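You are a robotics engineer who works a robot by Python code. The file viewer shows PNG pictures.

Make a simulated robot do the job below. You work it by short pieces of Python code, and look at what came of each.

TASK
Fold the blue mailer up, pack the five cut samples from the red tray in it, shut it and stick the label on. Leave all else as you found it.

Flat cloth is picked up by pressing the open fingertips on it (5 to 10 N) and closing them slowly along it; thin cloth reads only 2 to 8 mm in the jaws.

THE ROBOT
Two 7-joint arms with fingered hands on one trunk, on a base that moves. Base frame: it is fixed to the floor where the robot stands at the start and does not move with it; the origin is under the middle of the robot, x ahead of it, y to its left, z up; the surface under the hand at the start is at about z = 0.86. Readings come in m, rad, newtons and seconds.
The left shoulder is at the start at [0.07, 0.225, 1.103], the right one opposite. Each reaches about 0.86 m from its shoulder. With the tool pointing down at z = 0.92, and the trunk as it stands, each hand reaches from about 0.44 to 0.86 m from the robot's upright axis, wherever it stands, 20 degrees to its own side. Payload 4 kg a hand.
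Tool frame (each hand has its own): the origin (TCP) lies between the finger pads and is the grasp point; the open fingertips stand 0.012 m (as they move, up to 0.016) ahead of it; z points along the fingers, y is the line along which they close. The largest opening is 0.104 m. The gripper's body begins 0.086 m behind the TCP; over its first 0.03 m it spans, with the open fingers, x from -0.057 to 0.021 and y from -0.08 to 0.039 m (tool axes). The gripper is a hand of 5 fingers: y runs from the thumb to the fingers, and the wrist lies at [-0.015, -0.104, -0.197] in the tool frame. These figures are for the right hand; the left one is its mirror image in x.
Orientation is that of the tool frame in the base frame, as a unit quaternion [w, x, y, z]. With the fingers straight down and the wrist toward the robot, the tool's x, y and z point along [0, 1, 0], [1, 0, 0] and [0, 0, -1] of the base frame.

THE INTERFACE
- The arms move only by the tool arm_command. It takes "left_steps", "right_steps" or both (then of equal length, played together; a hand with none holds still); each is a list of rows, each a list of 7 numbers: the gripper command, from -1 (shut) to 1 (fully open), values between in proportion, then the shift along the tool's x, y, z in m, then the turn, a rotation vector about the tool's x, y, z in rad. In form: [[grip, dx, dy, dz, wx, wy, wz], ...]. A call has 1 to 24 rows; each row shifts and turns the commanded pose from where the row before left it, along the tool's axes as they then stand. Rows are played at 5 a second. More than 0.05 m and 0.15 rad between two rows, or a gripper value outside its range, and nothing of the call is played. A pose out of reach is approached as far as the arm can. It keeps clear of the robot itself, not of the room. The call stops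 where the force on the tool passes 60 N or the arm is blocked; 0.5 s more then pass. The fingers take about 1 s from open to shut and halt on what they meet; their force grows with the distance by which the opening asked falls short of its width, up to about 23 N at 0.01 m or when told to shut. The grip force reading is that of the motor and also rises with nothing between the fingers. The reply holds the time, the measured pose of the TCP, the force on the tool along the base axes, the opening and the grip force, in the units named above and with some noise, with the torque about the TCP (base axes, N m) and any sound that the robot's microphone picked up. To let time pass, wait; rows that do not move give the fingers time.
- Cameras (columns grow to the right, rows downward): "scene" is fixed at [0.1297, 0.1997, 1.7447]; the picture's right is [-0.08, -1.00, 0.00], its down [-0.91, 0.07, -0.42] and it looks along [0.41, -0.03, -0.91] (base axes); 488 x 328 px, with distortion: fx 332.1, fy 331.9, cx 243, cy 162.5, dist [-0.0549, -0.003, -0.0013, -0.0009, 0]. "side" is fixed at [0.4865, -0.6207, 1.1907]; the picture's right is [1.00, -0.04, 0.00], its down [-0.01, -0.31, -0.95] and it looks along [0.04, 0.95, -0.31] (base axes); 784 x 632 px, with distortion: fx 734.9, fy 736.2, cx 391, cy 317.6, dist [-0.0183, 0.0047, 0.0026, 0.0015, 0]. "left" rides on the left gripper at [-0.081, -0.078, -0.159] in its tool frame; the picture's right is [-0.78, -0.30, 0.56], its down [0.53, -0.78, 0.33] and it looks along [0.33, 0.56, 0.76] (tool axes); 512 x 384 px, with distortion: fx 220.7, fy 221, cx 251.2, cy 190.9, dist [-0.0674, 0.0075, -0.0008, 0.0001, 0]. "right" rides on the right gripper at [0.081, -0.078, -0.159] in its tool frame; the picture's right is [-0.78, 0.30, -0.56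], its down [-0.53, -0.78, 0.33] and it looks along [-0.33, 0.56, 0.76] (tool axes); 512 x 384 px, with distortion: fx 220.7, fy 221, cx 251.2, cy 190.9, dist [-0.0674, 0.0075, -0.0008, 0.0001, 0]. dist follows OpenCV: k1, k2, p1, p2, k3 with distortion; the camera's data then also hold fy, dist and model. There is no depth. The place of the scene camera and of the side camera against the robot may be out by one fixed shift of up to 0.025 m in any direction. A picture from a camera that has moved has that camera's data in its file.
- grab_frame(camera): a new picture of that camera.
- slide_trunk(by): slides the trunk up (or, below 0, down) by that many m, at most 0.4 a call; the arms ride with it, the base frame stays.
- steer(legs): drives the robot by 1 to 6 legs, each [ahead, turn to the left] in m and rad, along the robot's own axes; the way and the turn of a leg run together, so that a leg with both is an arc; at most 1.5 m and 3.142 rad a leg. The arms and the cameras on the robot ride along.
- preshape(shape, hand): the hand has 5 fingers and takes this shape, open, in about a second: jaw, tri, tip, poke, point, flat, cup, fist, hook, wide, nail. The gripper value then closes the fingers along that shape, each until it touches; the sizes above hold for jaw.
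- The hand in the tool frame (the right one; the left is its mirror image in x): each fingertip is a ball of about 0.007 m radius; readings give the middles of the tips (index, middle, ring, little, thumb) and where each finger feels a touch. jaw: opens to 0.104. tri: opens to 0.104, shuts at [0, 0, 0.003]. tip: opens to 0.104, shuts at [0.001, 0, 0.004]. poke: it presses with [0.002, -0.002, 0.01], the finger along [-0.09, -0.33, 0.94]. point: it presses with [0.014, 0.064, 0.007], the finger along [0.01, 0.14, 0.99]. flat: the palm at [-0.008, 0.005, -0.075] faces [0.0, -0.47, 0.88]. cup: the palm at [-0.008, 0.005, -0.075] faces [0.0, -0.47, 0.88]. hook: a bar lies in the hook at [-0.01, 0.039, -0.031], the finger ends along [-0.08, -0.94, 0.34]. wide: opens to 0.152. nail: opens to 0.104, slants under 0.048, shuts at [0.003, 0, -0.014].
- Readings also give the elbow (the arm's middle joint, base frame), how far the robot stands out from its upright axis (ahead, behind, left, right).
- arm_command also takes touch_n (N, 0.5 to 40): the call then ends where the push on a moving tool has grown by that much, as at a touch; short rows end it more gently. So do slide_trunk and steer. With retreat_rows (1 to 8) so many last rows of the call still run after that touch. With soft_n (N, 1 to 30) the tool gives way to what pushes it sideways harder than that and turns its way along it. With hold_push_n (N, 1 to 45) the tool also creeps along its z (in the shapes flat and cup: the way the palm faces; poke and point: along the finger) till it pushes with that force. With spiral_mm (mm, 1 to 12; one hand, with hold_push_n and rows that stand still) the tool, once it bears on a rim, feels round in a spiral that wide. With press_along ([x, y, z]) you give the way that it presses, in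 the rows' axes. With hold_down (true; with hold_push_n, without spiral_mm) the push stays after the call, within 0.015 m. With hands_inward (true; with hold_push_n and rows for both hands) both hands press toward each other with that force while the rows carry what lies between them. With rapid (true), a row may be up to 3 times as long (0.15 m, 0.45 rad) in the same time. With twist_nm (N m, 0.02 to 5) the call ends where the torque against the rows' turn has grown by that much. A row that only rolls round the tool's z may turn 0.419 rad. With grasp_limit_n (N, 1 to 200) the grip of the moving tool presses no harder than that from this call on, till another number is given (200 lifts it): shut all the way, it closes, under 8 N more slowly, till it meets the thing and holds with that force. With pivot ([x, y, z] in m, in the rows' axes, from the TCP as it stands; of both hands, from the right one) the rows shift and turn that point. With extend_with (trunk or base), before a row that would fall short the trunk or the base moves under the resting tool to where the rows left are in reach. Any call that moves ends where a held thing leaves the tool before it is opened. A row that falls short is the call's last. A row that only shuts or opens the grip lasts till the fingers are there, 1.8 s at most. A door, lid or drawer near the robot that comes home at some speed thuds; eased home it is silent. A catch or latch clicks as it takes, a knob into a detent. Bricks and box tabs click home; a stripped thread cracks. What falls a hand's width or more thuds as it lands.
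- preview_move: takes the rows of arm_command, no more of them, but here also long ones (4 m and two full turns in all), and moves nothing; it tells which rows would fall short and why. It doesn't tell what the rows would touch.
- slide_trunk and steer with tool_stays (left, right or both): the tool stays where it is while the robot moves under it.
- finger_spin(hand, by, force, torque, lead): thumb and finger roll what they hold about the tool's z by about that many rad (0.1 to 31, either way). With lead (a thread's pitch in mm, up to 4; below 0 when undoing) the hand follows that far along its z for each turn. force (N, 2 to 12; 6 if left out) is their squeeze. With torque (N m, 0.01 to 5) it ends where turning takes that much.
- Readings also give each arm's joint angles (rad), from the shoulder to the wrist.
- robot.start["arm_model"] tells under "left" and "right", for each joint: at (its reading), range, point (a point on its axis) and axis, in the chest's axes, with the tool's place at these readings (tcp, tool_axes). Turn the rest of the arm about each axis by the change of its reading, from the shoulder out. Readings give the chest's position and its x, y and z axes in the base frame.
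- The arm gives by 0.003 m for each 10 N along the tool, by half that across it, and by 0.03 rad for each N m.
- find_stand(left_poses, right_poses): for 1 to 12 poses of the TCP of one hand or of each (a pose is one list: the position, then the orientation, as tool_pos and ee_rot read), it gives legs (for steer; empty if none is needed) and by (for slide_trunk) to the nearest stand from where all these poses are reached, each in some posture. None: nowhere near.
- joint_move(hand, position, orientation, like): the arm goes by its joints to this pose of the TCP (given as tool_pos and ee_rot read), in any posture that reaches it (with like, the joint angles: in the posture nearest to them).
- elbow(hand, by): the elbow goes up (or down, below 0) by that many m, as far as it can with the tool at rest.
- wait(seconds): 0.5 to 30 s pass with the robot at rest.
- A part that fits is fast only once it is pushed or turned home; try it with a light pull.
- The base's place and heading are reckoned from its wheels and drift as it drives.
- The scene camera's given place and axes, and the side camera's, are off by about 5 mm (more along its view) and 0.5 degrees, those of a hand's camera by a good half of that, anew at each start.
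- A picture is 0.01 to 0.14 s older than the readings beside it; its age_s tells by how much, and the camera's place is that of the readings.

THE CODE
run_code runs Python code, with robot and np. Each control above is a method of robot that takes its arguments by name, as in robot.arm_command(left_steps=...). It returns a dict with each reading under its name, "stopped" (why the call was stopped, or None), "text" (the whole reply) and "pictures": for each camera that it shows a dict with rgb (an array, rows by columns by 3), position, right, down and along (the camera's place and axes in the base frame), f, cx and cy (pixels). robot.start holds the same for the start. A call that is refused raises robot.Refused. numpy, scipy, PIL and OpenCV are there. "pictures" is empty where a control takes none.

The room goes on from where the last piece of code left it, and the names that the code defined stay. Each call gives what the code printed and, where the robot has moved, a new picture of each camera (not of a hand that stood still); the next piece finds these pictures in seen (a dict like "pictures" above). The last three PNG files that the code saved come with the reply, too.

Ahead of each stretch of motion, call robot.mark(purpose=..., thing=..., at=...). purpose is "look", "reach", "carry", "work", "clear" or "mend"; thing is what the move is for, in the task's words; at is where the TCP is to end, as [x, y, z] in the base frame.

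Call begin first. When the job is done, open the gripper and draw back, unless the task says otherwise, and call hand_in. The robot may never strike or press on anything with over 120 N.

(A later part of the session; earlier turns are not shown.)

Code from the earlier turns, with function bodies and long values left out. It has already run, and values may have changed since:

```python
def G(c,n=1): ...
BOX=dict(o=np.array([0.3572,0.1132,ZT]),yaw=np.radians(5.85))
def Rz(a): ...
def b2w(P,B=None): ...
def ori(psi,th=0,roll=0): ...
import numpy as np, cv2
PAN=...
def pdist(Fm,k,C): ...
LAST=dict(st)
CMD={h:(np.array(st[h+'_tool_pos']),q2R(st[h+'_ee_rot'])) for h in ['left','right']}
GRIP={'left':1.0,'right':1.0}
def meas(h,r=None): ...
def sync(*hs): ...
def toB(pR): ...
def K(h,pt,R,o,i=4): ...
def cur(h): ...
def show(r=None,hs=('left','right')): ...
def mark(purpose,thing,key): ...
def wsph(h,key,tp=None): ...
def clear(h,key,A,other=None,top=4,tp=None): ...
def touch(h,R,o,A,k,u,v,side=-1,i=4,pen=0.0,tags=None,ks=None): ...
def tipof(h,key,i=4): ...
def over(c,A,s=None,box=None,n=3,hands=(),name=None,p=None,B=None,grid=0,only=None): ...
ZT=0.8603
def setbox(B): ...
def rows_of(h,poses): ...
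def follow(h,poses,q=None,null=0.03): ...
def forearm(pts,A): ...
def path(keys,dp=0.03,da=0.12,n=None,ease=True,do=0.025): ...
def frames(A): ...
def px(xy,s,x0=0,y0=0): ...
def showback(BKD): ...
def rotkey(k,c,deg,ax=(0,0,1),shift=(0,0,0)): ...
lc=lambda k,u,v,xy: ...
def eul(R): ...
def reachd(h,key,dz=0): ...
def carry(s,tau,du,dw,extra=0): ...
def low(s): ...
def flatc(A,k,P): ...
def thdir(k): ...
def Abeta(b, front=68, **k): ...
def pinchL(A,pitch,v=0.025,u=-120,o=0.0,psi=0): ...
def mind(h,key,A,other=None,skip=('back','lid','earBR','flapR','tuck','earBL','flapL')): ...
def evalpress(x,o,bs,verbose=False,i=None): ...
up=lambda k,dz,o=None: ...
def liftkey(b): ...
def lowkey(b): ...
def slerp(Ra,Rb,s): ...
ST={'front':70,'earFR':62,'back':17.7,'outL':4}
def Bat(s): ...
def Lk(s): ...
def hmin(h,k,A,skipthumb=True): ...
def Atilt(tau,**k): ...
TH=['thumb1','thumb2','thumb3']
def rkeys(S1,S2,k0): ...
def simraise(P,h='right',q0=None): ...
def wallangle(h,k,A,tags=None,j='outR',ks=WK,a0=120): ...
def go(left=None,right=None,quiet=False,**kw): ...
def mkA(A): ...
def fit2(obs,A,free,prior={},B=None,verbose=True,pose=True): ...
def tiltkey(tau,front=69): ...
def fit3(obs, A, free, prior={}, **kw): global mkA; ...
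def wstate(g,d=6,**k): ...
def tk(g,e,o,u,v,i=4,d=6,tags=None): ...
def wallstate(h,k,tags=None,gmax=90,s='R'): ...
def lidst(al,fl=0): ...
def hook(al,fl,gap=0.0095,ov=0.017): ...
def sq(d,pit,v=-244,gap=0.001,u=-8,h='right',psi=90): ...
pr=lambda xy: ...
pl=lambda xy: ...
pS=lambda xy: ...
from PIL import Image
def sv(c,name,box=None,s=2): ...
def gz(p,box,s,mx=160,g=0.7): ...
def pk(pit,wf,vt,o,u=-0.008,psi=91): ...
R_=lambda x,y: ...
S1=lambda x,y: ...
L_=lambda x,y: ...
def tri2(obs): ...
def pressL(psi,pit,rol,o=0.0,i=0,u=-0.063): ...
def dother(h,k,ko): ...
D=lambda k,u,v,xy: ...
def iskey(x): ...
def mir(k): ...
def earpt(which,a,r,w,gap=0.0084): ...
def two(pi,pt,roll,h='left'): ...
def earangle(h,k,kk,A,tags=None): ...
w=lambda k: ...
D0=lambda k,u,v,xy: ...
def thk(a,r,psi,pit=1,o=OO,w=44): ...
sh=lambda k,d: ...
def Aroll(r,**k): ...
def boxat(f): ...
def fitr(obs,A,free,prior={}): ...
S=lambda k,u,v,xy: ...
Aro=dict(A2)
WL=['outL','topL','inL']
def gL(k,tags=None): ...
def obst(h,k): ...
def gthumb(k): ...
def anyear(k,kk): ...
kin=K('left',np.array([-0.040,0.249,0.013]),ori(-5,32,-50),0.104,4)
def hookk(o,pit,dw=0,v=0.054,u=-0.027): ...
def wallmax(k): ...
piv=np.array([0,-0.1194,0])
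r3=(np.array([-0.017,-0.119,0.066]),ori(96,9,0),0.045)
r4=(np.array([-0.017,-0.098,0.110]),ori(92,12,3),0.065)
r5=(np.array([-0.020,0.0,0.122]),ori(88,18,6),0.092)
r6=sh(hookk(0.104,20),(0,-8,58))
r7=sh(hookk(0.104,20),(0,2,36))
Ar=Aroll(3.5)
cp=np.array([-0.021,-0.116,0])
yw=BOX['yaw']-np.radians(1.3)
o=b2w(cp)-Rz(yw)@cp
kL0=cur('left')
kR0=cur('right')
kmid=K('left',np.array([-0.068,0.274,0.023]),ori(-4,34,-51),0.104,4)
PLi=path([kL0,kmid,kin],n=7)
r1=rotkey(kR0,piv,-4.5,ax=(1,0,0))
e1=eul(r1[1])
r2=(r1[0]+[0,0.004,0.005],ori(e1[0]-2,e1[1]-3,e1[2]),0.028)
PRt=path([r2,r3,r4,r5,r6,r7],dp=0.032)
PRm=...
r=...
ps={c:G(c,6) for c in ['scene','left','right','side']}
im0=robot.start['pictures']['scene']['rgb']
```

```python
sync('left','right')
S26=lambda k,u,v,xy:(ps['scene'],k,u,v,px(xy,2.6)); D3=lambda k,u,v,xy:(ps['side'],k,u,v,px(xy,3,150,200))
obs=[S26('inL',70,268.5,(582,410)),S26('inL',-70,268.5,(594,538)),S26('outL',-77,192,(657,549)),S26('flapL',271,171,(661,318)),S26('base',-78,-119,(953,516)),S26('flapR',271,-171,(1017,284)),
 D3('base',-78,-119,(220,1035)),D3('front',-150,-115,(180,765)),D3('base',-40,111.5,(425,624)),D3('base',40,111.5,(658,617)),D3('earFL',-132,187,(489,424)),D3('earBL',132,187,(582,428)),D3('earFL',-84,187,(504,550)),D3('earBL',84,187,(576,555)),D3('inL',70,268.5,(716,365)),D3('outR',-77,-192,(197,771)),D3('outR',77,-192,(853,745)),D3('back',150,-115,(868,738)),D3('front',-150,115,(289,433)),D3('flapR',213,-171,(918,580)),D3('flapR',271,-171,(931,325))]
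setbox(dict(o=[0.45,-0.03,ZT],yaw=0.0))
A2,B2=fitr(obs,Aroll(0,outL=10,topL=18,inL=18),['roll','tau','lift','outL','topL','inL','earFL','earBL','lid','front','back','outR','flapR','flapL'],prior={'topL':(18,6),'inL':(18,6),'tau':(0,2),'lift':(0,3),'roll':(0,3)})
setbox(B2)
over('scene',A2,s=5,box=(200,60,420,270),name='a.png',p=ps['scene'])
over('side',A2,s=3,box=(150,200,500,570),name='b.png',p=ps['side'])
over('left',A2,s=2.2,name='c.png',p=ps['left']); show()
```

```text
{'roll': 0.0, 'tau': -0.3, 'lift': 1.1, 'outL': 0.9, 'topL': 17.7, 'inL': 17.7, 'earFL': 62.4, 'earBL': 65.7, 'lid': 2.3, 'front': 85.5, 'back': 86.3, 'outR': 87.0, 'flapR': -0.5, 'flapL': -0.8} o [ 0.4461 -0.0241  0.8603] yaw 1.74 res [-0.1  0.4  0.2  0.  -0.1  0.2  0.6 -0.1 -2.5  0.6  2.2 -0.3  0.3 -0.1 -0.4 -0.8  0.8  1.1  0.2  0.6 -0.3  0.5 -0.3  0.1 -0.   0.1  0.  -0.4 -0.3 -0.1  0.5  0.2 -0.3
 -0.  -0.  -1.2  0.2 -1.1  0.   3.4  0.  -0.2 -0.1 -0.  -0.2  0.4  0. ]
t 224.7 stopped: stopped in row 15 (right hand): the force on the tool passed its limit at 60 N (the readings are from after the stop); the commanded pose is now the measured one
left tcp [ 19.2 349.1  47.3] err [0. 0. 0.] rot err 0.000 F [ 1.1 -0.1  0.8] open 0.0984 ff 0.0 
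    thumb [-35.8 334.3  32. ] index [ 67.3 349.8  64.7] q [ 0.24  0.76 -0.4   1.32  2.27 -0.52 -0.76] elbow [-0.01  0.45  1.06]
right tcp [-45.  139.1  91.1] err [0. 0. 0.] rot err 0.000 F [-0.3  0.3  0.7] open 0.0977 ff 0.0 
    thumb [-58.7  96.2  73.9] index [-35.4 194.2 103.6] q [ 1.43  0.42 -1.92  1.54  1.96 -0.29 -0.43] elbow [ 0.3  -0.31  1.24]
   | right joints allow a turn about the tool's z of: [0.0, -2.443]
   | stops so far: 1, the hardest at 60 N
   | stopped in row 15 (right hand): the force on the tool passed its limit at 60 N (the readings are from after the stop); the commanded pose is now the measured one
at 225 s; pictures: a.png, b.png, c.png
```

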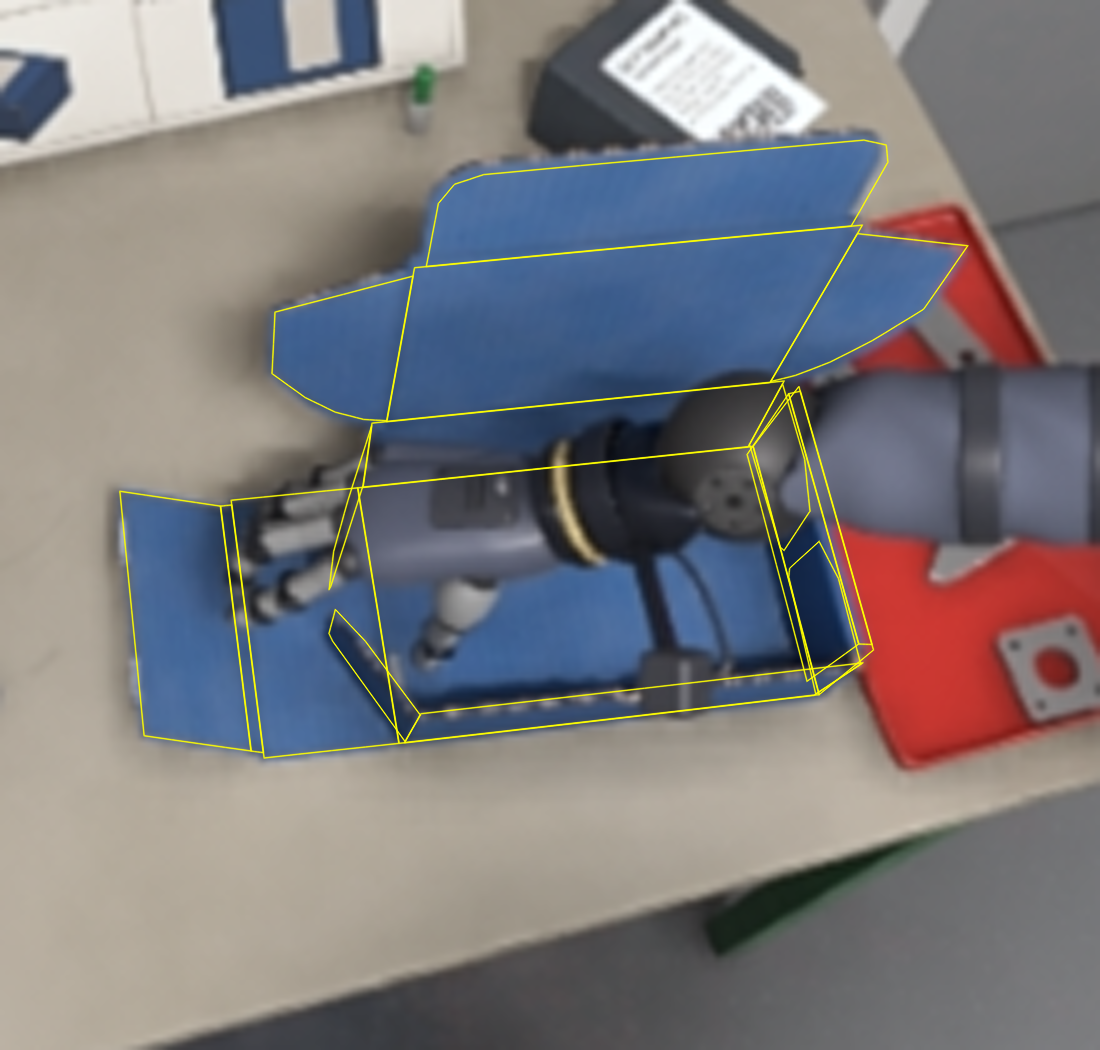

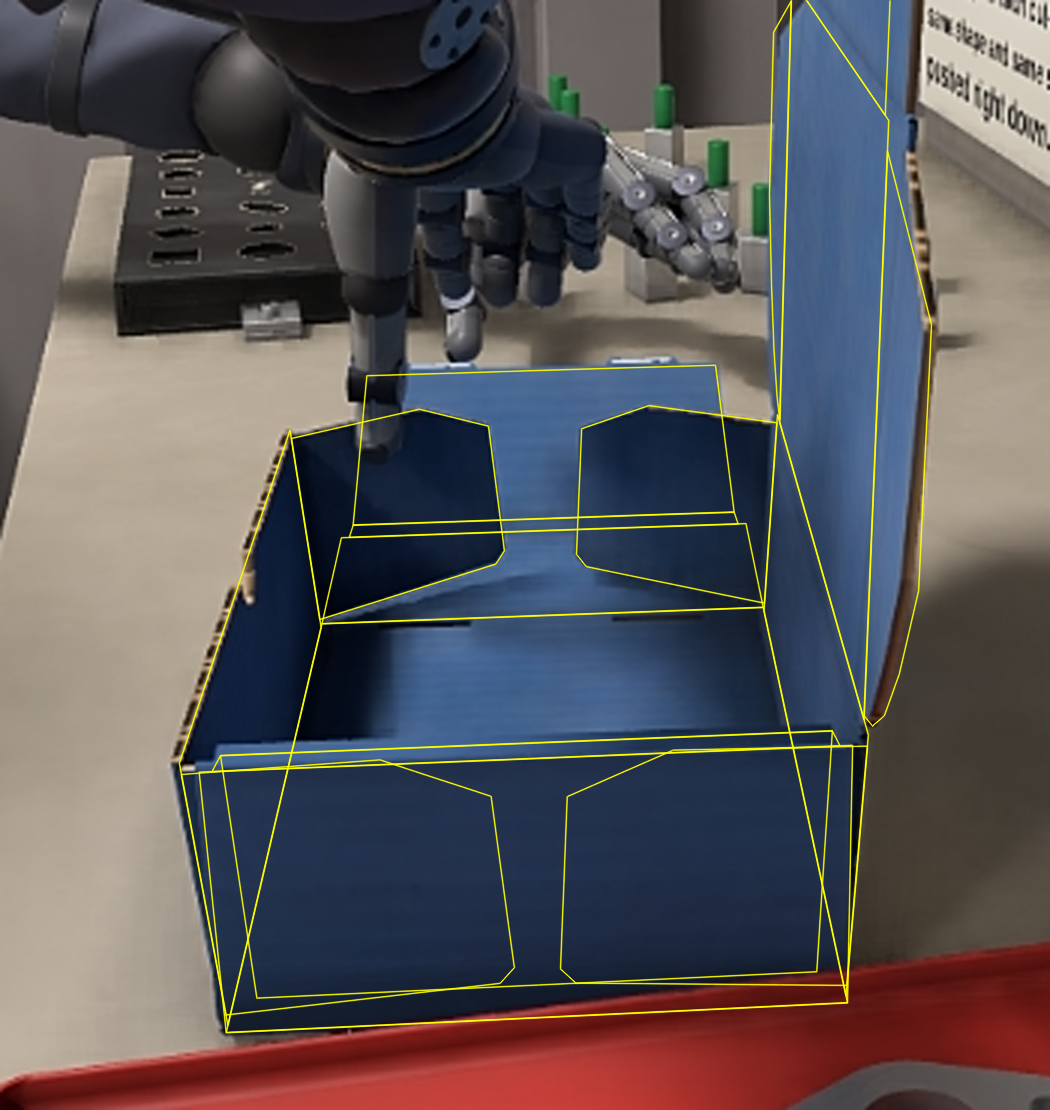

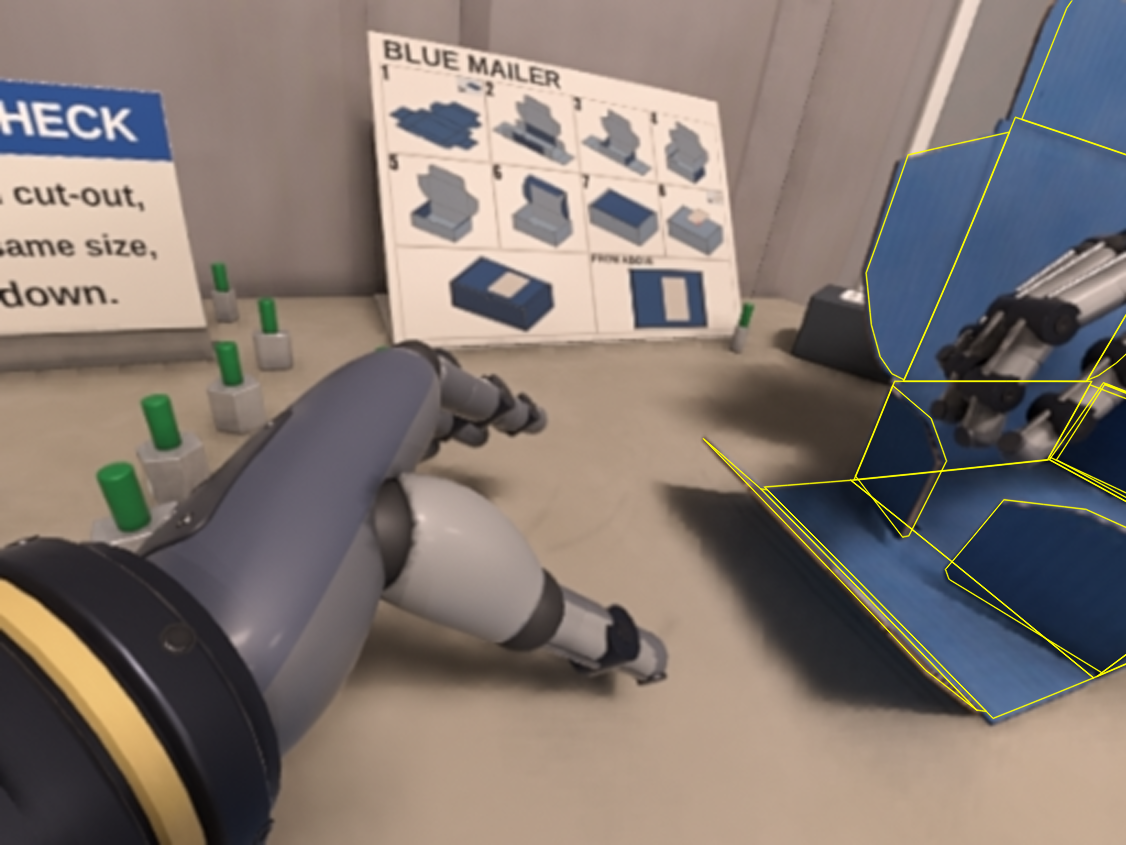

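```python
ST.update({'outL':1,'topL':17.7,'inL':17.7,'earFL':62.4,'earBL':65.7,'lid':2.0,'front':85.5,'back':86.3,'outR':88,'topR':90,'inR':91,'flapR':0,'flapL':0})
GRIP['left']=1.0; GRIP['right']=1.0
def wl(g,d,**k): return {**ST,'outL':g,'topL':d/2,'inL':d/2,**k}
def thumbkey(g,d,e,pan,v,u=-38,o=0.104): return touch('left',ori(*e),o,wl(g,d),pan,u,v,side=-1,i=4,tags=TH,ks=WL)
def fingclear(k,A):
    C,Rr,T=wsph('left',k); m=~np.isin(T,TH); D=np.array([pdist(frames(A),kk,C[m])[0]-Rr[m] for kk in PAN]); i,j=np.unravel_index(D.argmin(),D.shape); return '%s/%s %.0f'%(list(PAN)[i],T[m][j],D.min()*1e3)
def thcontact(k,A):
    C,Rr,T=wsph('left',k); m=np.isin(T,TH); D=np.array([pdist(frames(A),kk,C[m])[0]-Rr[m] for kk in WL]); i,j=np.unravel_index(D.argmin(),D.shape); return '%s/%s v%.0f'%(WL[i],T[m][j],flatc(A,WL[i],C[m][j])[0][1]*1e3)
q=np.array(LAST['left_joint angles'])
for g,d,e,pan,v in [(1,35,(-6,36,-52),'inL',225),(1,35,(-6,36,-52),'inL',218),(1,50,(-6,36,-52),'inL',212),(8,50,(-6,36,-52),'inL',205),(16,45,(-6,36,-52),'topL',195),(24,40,(-7,36,-52),'outL',188),(35,36,(-10,36,-52),'outL',182),(52,36,(-14,36,-50),'outL',180),(70,36,(-18,36,-48),'outL',180),(90,36,(-22,35,-45),'outL',180)]:
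    k=thumbkey(g,d,e,pan,v); q=follow('left',[k]*3,q)[-1][0]
    print(g,d,'thumb',np.round(tipof('left',k)*1e3),'index',np.round(tipof('left',k,0)*1e3),thcontact(k,wl(g,d)),fingclear(k,wl(g,d)),obst('left',k),np.round(q,2))
```

```text
1 35 thumb [-38. 228.   9.] index [ 63. 268.  56.] inL/thumb2 v270 inL/index3 9 block/wrist 72 table/thumb3 0 [ 0.09  0.59 -0.48  1.57  2.11 -0.01 -0.6 ]
1 35 thumb [-38. 223.   4.] index [ 63. 263.  51.] inL/thumb2 v268 inL/index3 2 block/wrist 75 table/thumb3 -4 [ 0.08  0.57 -0.46  1.56  2.03 -0.02 -0.55]
1 50 thumb [-38. 213.  11.] index [ 63. 253.  58.] inL/thumb3 v212 inL/index3 3 block/wrist 86 table/thumb3 2 [ 0.12  0.62 -0.56  1.59  2.    0.06 -0.46]
8 50 thumb [-38. 207.  16.] index [ 63. 247.  63.] inL/thumb3 v205 inL/index3 9 block/wrist 93 table/thumb3 8 [ 0.17  0.67 -0.65  1.61  2.    0.13 -0.41]
16 45 thumb [-38. 197.  17.] index [ 63. 237.  64.] topL/thumb3 v201 inL/index3 10 block/wrist 103 table/thumb3 8 [ 0.21  0.68 -0.73  1.62  2.02  0.19 -0.39]
24 40 thumb [-38. 186.  21.] index [ 63. 224.  67.] topL/thumb3 v193 inL/index3 8 block/wrist 112 table/thumb3 12 [ 0.25  0.7  -0.8   1.63  2.04  0.22 -0.38]
35 36 thumb [-38. 176.  30.] index [ 65. 209.  77.] outL/thumb3 v193 inL/index3 7 block/wrist 120 table/thumb3 21 [ 0.32  0.72 -0.87  1.64  2.06  0.21 -0.37]
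52 36 thumb [-38. 163.  45.] index [ 67. 187.  94.] outL/thumb3 v180 inL/index3 11 block/wrist 136 table/thumb3 36 [ 0.46  0.77 -1.03  1.67  2.15  0.24 -0.39]
70 36 thumb [-38. 147.  57.] index [ 68. 162. 107.] outL/thumb3 v180 flapL/index3 5 block/wrist 154 table/thumb3 48 [ 0.59  0.79 -1.18  1.69  2.2   0.25 -0.4 ]
90 36 thumb [-38. 126.  63.] index [ 68. 130. 115.] outL/thumb3 v180 flapL/middle3 -1 block/wrist 177 table/thumb3 54 [ 0.77  0.78 -1.37  1.69  2.26  0.26 -0.42]
at 225 s; pictures: none, as the robot has not moved
```

```python
for e0_ in [(-8,40,-58),(-10,44,-58),(-12,46,-56),(-14,48,-58)]:
  q=np.array(LAST['left_joint angles']); print(e0_)
  for g,d,pan,v in [(1,35,'inL',230),(1,42,'inL',220),(1,50,'inL',214),(8,50,'inL',205),(24,40,'outL',188),(52,36,'outL',180)]:
    k=thumbkey(g,d,e0_,pan,v); q=follow('left',[k]*3,q)[-1]; fa=forearm(q[2],wl(g,d)); q=q[0]
    print('  ',g,d,'thumb',np.round(tipof('left',k)*1e3),'index',np.round(tipof('left',k,0)*1e3),thcontact(k,wl(g,d)),fingclear(k,wl(g,d)),obst('left',k),'fore %.0f %s'%(fa[0]*1e3,fa[1]),np.round(q[3:],2))
```

```text
(-8, 40, -58)
   1 35 thumb [-38. 229.  16.] index [ 61. 276.  61.] inL/thumb2 v252 inL/index3 19 block/wrist 62 table/thumb3 7 fore 26 table [ 1.54  2.15 -0.16 -0.7 ]
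   1 42 thumb [-38. 219.  14.] index [ 61. 267.  58.] inL/thumb3 v220 inL/index3 11 block/wrist 70 table/thumb3 5 fore 24 table [ 1.54  2.06 -0.16 -0.64]
   1 50 thumb [-38. 214.  12.] index [ 61. 261.  57.] inL/thumb3 v214 inL/index3 11 block/wrist 75 table/thumb3 4 fore 23 table [ 1.54  1.99 -0.17 -0.59]
   8 50 thumb [-38. 207.  16.] index [ 61. 255.  61.] inL/thumb3 v205 inL/index3 16 block/wrist 83 table/thumb3 8 fore 27 table [ 1.56  1.93 -0.14 -0.52]
   24 40 thumb [-38. 186.  21.] index [ 61. 233.  66.] topL/thumb3 v191 inL/index3 17 block/wrist 105 table/thumb3 13 fore 32 table [ 1.59  1.87 -0.04 -0.42]
   52 36 thumb [-38. 163.  45.] index [ 61. 210.  90.] outL/thumb3 v180 inL/index3 35 block/wrist 134 table/thumb3 37 fore 56 table [ 1.68  2.02  0.28 -0.32]
(-10, 44, -58)
   1 35 thumb [-38. 229.  16.] index [ 58. 279.  64.] inL/thumb2 v252 inL/index3 23 block/wrist 63 table/thumb3 7 fore 20 table [ 1.53  2.16 -0.2  -0.79]
   1 42 thumb [-38. 219.  14.] index [ 58. 269.  62.] inL/thumb3 v220 inL/index3 15 block/wrist 71 table/thumb3 5 fore 18 table [ 1.53  2.06 -0.21 -0.73]
   1 50 thumb [-38. 214.  12.] index [ 58. 264.  60.] inL/thumb3 v214 inL/index3 14 block/wrist 76 table/thumb3 4 fore 17 table [ 1.53  1.99 -0.23 -0.69]
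   8 50 thumb [-38. 207.  16.] index [ 58. 257.  64.] inL/thumb3 v205 inL/index3 17 block/wrist 83 table/thumb3 8 fore 21 table [ 1.55  1.93 -0.21 -0.63]
   24 40 thumb [-38. 186.  21.] index [ 58. 236.  70.] outL/thumb3 v193 inL/index3 17 block/wrist 105 table/thumb3 13 fore 26 table [ 1.59  1.86 -0.13 -0.55]
   52 36 thumb [-38. 163.  45.] index [ 58. 213.  93.] outL/thumb3 v180 inL/index3 37 block/wrist 135 table/thumb3 37 fore 50 table [ 1.68  1.93  0.2  -0.37]
(-12, 46, -56)
   1 35 thumb [-38. 229.  15.] index [ 57. 277.  67.] inL/thumb2 v265 inL/index3 24 block/wrist 63 table/thumb3 7 fore 20 table [ 1.54  2.15 -0.23 -0.84]
   1 42 thumb [-38. 219.  14.] index [ 57. 267.  66.] inL/thumb3 v220 inL/index3 15 block/wrist 72 table/thumb3 5 fore 18 table [ 1.54  2.06 -0.24 -0.78]
   1 50 thumb [-38. 214.  12.] index [ 57. 262.  64.] inL/thumb3 v214 inL/index3 13 block/wrist 76 table/thumb3 3 fore 17 table [ 1.54  1.99 -0.25 -0.75]
   8 50 thumb [-38. 207.  16.] index [ 57. 255.  68.] inL/thumb3 v205 inL/index3 14 block/wrist 84 table/thumb3 7 fore 21 table [ 1.56  1.93 -0.23 -0.69]
   24 40 thumb [-38. 186.  21.] index [ 57. 234.  73.] outL/thumb3 v193 inL/index3 14 block/wrist 106 table/thumb3 12 fore 26 table [ 1.59  1.86 -0.17 -0.62]
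   52 36 thumb [-38. 163.  45.] index [ 57. 210.  97.] outL/thumb3 v180 inL/index3 35 block/wrist 135 table/thumb3 36 fore 50 table [ 1.68  1.88  0.16 -0.4 ]
(-14, 48, -58)
   1 35 thumb [-38. 229.  16.] index [ 56. 278.  67.] inL/thumb2 v252 inL/middle3 24 block/wrist 59 table/thumb3 7 fore 14 table [ 1.51  2.17 -0.28 -0.86]
   1 42 thumb [-38. 219.  14.] index [ 56. 269.  65.] inL/thumb3 v220 inL/index3 16 block/wrist 68 table/thumb3 5 fore 12 table [ 1.51  2.08 -0.3  -0.81]
   1 50 thumb [-38. 214.  12.] index [ 56. 263.  63.] inL/thumb3 v214 inL/index3 14 block/wrist 72 table/thumb3 3 fore 10 table [ 1.51  2.01 -0.32 -0.78]
   8 50 thumb [-38. 207.  16.] index [ 56. 257.  67.] inL/thumb3 v205 inL/index3 15 block/wrist 80 table/thumb3 7 fore 14 table [ 1.53  1.95 -0.31 -0.73]
   24 40 thumb [-38. 186.  21.] index [ 56. 235.  73.] outL/thumb3 v193 inL/index3 16 block/wrist 102 table/thumb3 13 fore 19 table [ 1.56  1.88 -0.26 -0.68]
   52 36 thumb [-38. 163.  45.] index [ 56. 212.  96.] outL/thumb3 v180 inL/index3 36 block/wrist 131 table/thumb3 36 fore 43 table [ 1.65  1.77 -0.03 -0.42]
at 225 s; pictures: none, as the robot has not moved
```

```python
EL=(-11,44,-57); A=dict(ST)
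kR0=cur('right'); kL0=cur('left'); print(eul(kR0[1]),eul(kL0[1]))
kh=hookk(0.104,20,v=0.055)
PRh=path([kR0,sh(kh,(-4,8,45)),sh(kh,(0,3,22)),kh],dp=0.018)+[sh(kh,(0,0,-3)),sh(kh,(0,0,-5))]
kpre=K('left',np.array([-0.038,0.252,0.018]),ori(*EL),0.104,4)
PLh=path([kL0,(0.5*(kL0[0]+kpre[0])+[0,0,0.006],ori(-14,39,-52),0.104),kpre],n=len(PRh)-1); PLh.append(PLh[-1])
FR=follow('right',PRh); FL=follow('left',PLh)
for a,b,fa,fb in zip(PRh,PLh,FR,FL): print(clear('right',a,A,b,top=4),'fore %.0f %s'%(forearm(fa[2],A)[0]*1e3,forearm(fa[2],A)[1]),np.round(fa[0][4:],2),'|',clear('left',b,A,None,top=2),np.round(fb[0][4:],2))
print(robot.preview_move(left_steps=rows_of('left',PLh),right_steps=rows_of('right',PRh))['text'][:200])
```

```text
[75.3 14.7  8.5] [-18.2  32.8 -45.6]
front/thumb3 20 front/thumb2 27 earFL/thumb3 36 earFL/thumb2 41 fore 77 tuck [ 2.   -0.41 -0.6 ] | table/thumb3 16 pins/palm 33 [ 2.24 -0.5  -0.74]
front/thumb3 35 front/thumb2 38 earFL/middle3 40 earBL/ring3 43 fore 53 tuck [ 2.09 -0.59 -0.89] | table/thumb3 17 block/wrist 30 [ 2.21 -0.45 -0.71]
earFL/middle3 29 earBL/ring3 30 lid/wrist 36 earFL/index2 36 fore 41 lid [ 2.11 -0.67 -1.  ] | table/thumb3 17 block/wrist 25 [ 2.18 -0.41 -0.69]
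earFL/index3 17 earBL/ring3 17 earFL/index2 22 earBL/ring2 23 fore 38 lid [ 2.1  -0.69 -1.05] | table/thumb3 18 block/wrist 24 [ 2.15 -0.36 -0.68]
earFL/index3 7 earBL/little3 7 earFL/index2 7 base/thumb3 8 fore 38 lid [ 2.09 -0.71 -1.09] | table/thumb3 16 inL/thumb3 23 [ 2.12 -0.32 -0.68]
base/thumb3 -0 earFL/index2 1 earBL/little2 1 earBL/little3 2 fore 37 lid [ 2.07 -0.72 -1.1 ] | table/thumb3 12 inL/thumb3 16 [ 2.1  -0.29 -0.7 ]
base/thumb3 -3 earBL/little2 -1 earFL/index2 -1 table/thumb3 -0 fore 37 lid [ 2.05 -0.73 -1.1 ] | table/thumb3 9 inL/thumb2 12 [ 2.07 -0.28 -0.71]
base/thumb3 -5 table/thumb3 -2 earBL/little2 -2 earFL/index2 -2 fore 37 lid [ 2.04 -0.74 -1.1 ] | table/thumb3 9 inL/thumb2 12 [ 2.05 -0.29 -0.69]
every row is in reach
left fingertips at the last pose, as now bent (base frame): [[0.491, 0.274, 0.92], [0.498, 0.285, 0.913], [0.498, 0.297, 0.9], [0.485, 0.316, 0.893], [0.401, 0.22, 0.888]]
right
at 225 s; pictures: scene, side
```

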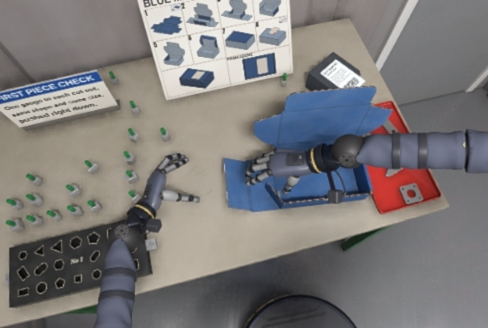

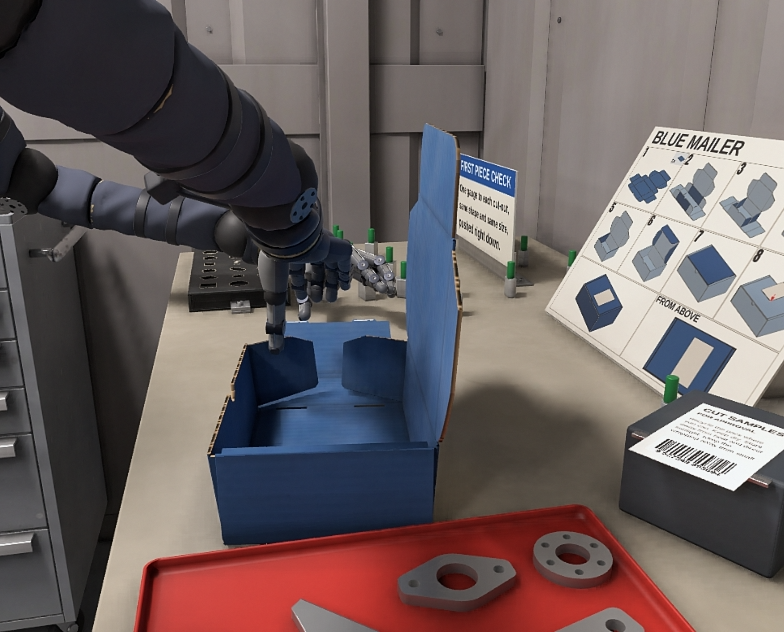

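```python
mark('mend','left ears of the blue mailer',kh)
r=go(left=PLh,right=PRh)
print(r['left_fingertips'],r['right_fingertips'])
ps={c:G(c,3) for c in ['scene','left','right','side']}
over('left',A,s=2.2,name='b.png',p=ps['left'])
over('right',A,s=2.2,name='c.png',p=ps['right'])
```

```text
t 227.3 stopped: None
left tcp [ 10.8 278.4  42. ] err [ 1.7 -0.7  0.9] rot err 0.017 F [ 0.2 -0.1  0.2] open 0.0982 ff 0.0 
    thumb [-37.6 250.8  20. ] index [ 58.9 298.7  67.8] q [ 0.    0.47 -0.24  1.53  2.29 -0.2  -0.84] elbow [-0.05  0.37  0.99]
right tcp [-18.8 109.8  30.8] err [1.3 0.4 4.2] rot err 0.013 F [-0.9  1.7 11.5] open 0.1028 ff 0.1 
    thumb [-25.6  55.5   9.2] index [-18.9 165.8  48.7] q [ 1.06  0.42 -1.5   1.22  2.17 -0.66 -1.14] elbow [ 0.27 -0.31  1.14]
   | right_touch: [[0.0061, 0.0422, -0.0174], -, -, [-0.0458, 0.0445, -0.0309], [-0.0056, -0.0661, 0.0059]]
   | left joints allow a turn about the tool's z of: [2.443, -0.698]
   | right joints allow a turn about the tool's z of: [0.349, -1.047]
   | stops so far: 1, the hardest at 60 N
[[-0.0065, 0.0579, 0.003], [0.0111, 0.0588, 0.0043], [0.0282, 0.0602, 0.0003], [0.043, 0.0565, -0.0186], [-0.0005, -0.0599, 0.0006]] [[0.0063, 0.0584, 0.0029], [-0.0106, 0.0592, 0.0039], [-0.0276, 0.0599, 0.0001], [-0.043, 0.0568, -0.0191], [0.0002, -0.0588, 0.0019]]
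at 227 s; pictures: scene, right, left, side, b.png, c.png
```

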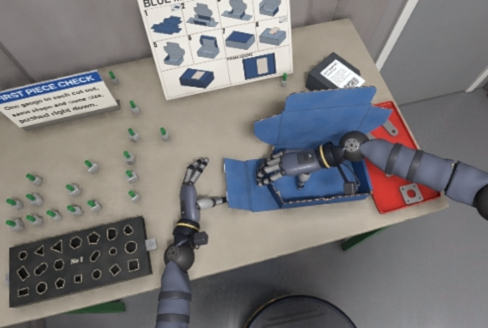

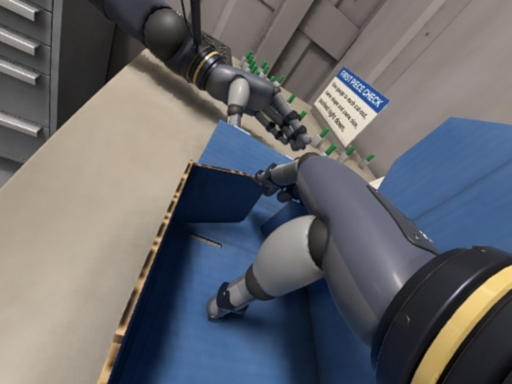

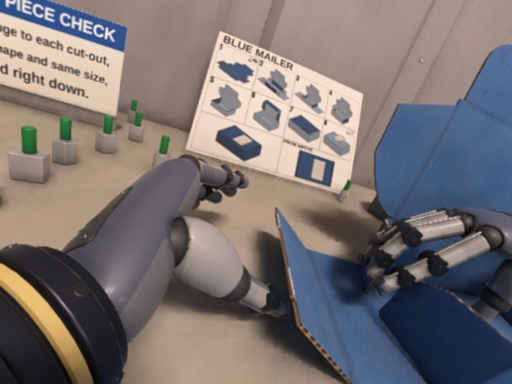

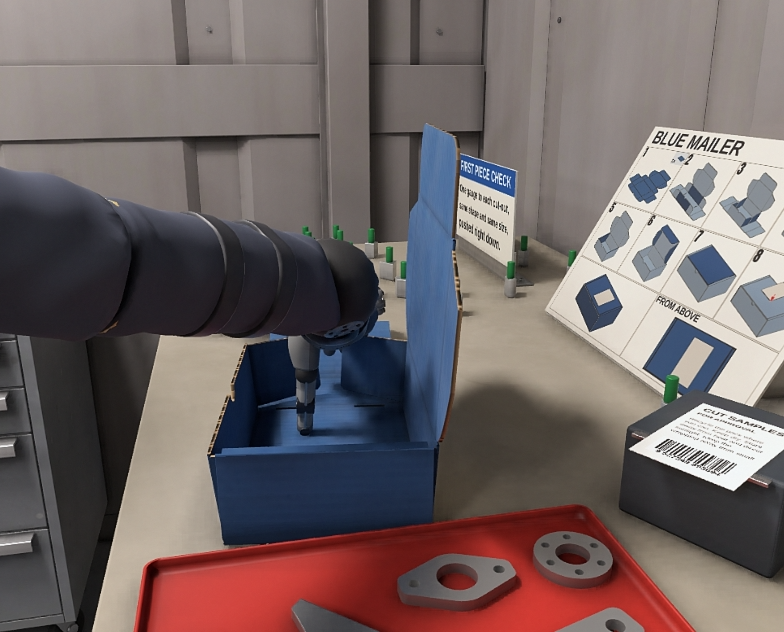

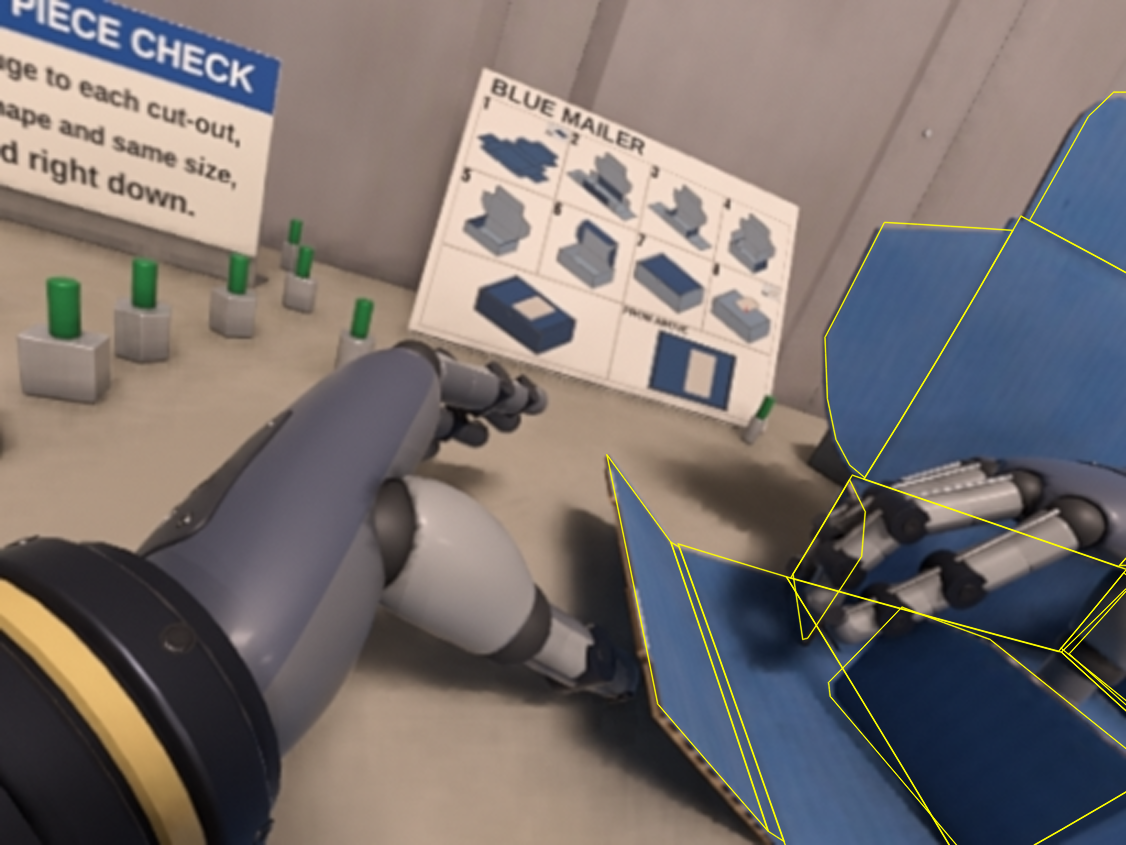

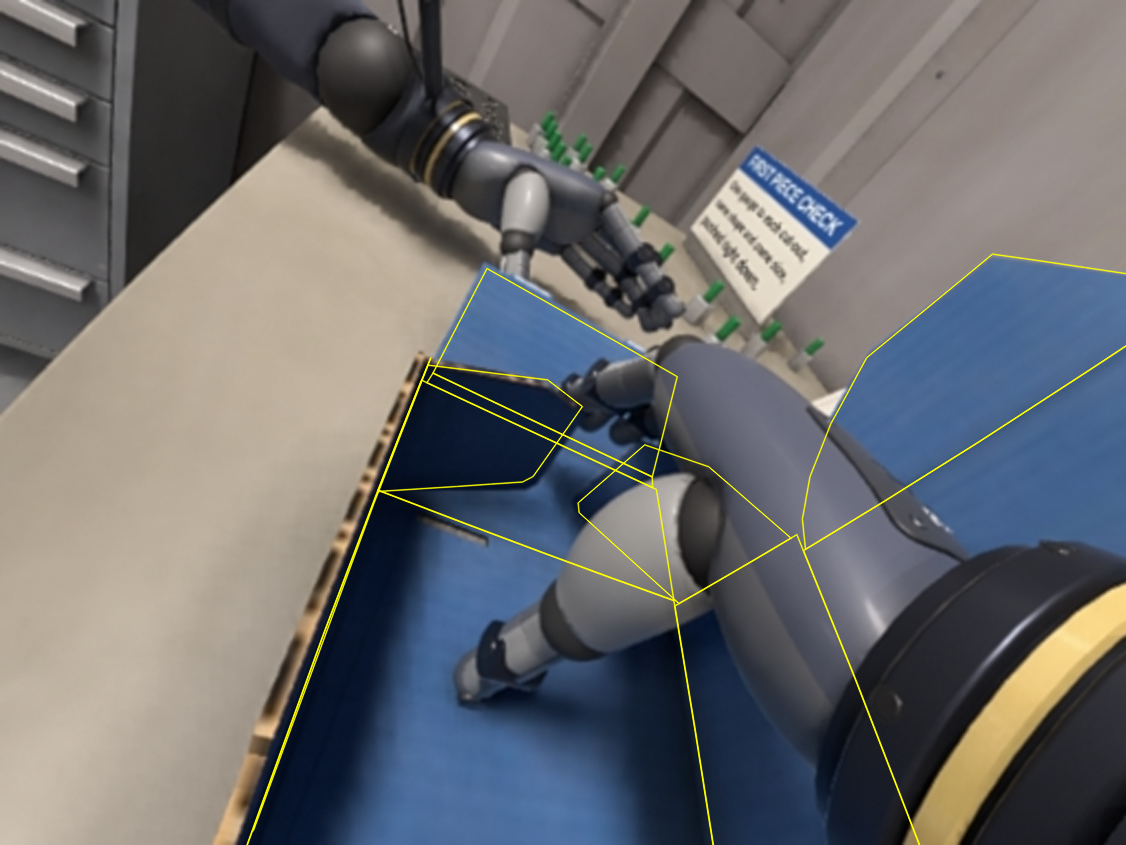

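```python
PRc=[sh(hookk(o,p,v=0.055),(0,0,dz)) for o,p,dz in ((0.096,22,-4.5),(0.087,24,-4),(0.077,26.5,-3.5),(0.068,29,-3),(0.068,29,-3))]
kl=lambda v,w,e=EL,u=-38,o=0.104:K('left',np.array([u,v,w])/1e3,ori(*e),o,4)
mark('work','left ears of the blue mailer',PRc[-1])
r=go(left=[kl(249,17.5),kl(244,17),kl(239,16),kl(234,15),kl(231,15)],right=PRc)
print(r['right_fingertips'])
ps={c:G(c,3) for c in ['scene','left','right','side']}
A={**ST,'earFL':92,'earBL':105}
over('left',A,s=2.2,name='b.png',p=ps['left'])
over('right',A,s=2.2,name='c.png',p=ps['right'])
```

```text
t 229.5 stopped: None
left tcp [ 11.1 258.4  38.9] err [2.  0.3 0.8] rot err 0.017 F [ 0.2  0.2 -0.3] open 0.0982 ff 0.1 
    thumb [-37.4 230.9  16.9] index [ 59.3 278.8  64.6] q [ 0.    0.43 -0.26  1.54  2.26 -0.17 -0.85] elbow [-0.06  0.36  0.98]
right tcp [-19.6  89.7  31.7] err [2.  0.3 3.2] rot err 0.013 F [-0.  -0.1  6.6] open 0.0901 ff 12.9 
    thumb [-24.4  65.9  11.6] index [-20.3 127.4  44.3] q [ 0.92  0.49 -1.35  1.23  2.32 -0.7  -1.39] elbow [ 0.24 -0.34  1.11]
   | right_touch: [-, -, -, [-0.0436, 0.0503, -0.0228], [-0.0028, -0.036, 0.013]]
   | left joints allow a turn about the tool's z of: [2.618, -0.698]
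   | right joints allow a turn about the tool's z of: [1.047, -1.92]
   | stops so far: 1, the hardest at 60 N
[[0.005, 0.0386, 0.0079], [-0.0113, 0.048, 0.0035], [-0.028, 0.0481, 0.0], [-0.0428, 0.0578, -0.0189], [0.0005, -0.0309, 0.0059]]
at 230 s; pictures: scene, right, left, side, b.png, c.png
```

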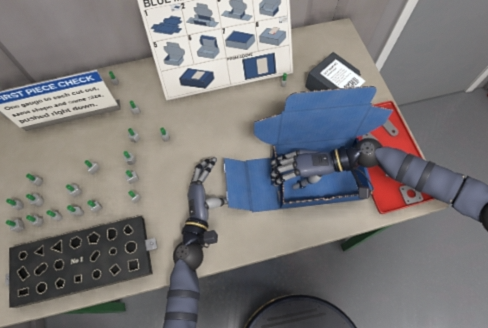

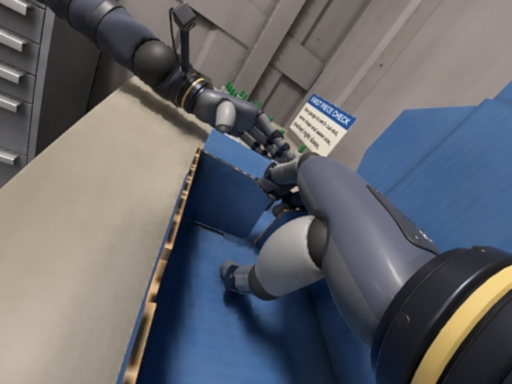

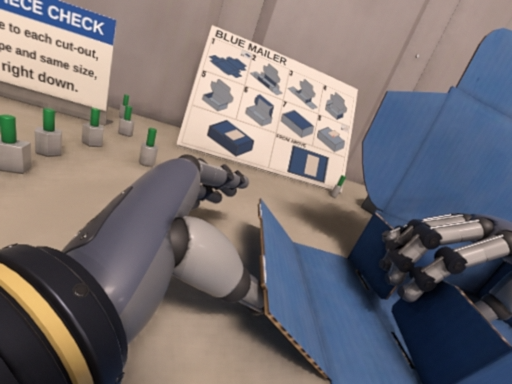

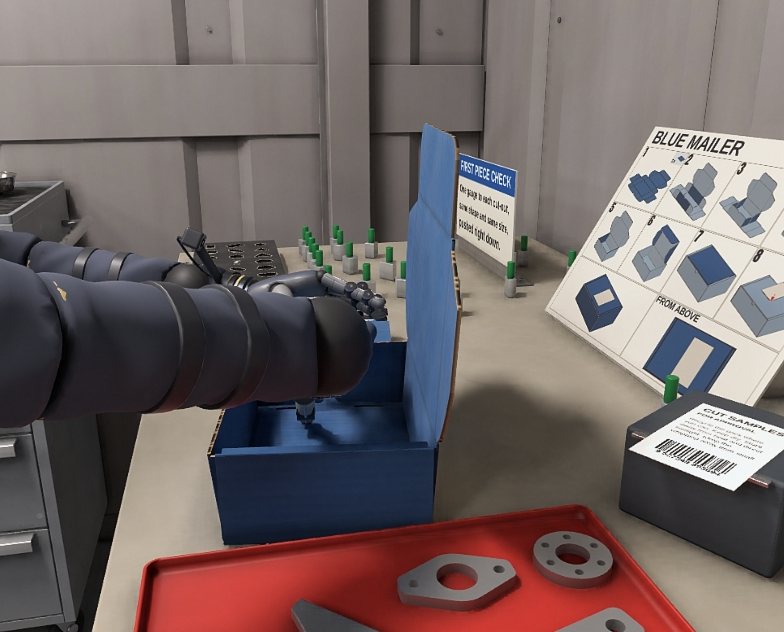

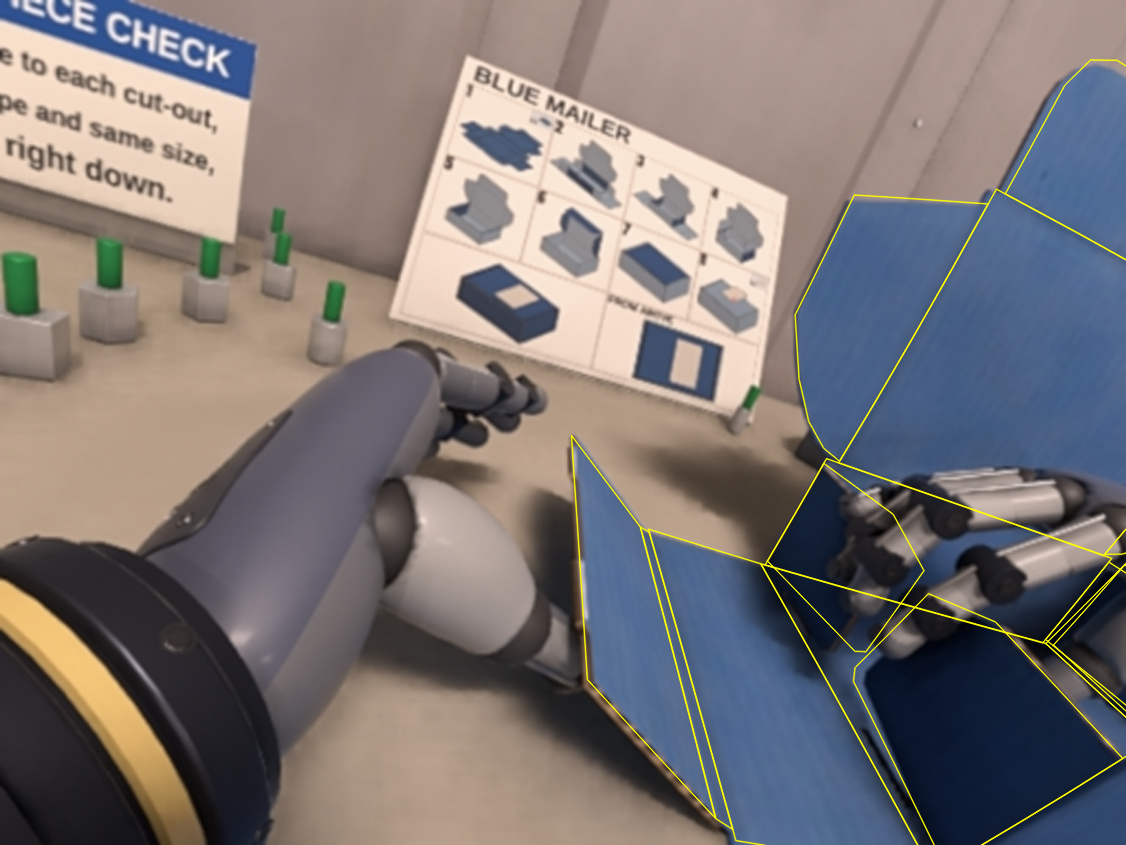

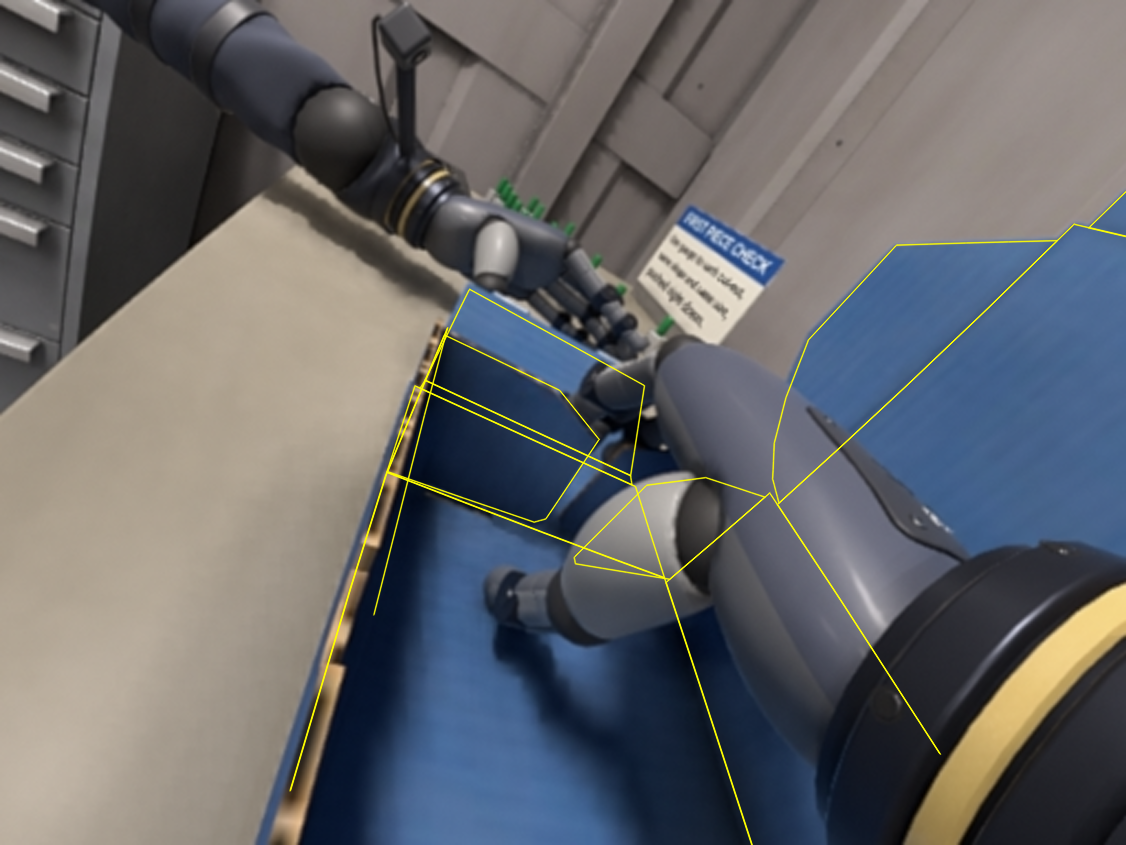

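```python
PW=path([cur('left'),kl(217,15),kl(206,18),kl(196,21),kl(184,27)],dp=0.011,ease=False)
mark('work','left side wall of the blue mailer',kl(164,44))
r=go(left=PW); print(r['right_fingertips'],r['right_contact_force'])
ps={c:G(c,3) for c in ['scene','left','right','side']}
A=wl(26,45,earFL=93,earBL=97)
over('left',A,s=2.2,name='b.png',p=ps['left'])
over('scene',A,s=5,box=(170,70,390,280),name='a.png',p=ps['scene'])
```

```text
t 230.9 stopped: stopped in row 1 (right hand): the held thing left the tool; the commanded pose is now the measured one
left tcp [ 11.1 257.4  37.4] err [0. 0. 0.] rot err 0.000 F [ 0.6 -0.1  0.7] open 0.0982 ff 0.0 
    thumb [-37.3 229.9  15.4] index [ 59.4 277.8  63.1] q [ 0.    0.43 -0.26  1.53  2.26 -0.17 -0.85] elbow [-0.05  0.36  0.98]
   | right_touch: [[0.009, 0.0387, -0.0132], -, -, [-0.0472, 0.0245, -0.0287], [-0.0027, -0.0476, 0.0115]]
   | left joints allow a turn about the tool's z of: [2.618, -0.698]
   | stops so far: 1, the hardest at 60 N
   | stopped in row 1 (right hand): the held thing left the tool; the commanded pose is now the measured one
[[0.0059, 0.0408, 0.0043], [-0.0116, 0.0406, 0.0045], [-0.0271, 0.0412, -0.0002], [-0.0428, 0.0345, -0.0102], [-0.0004, -0.0434, 0.0032]] [-0.6, -0.3, 5.1]
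at 231 s; pictures: scene, right, side, b.png, a.png
```

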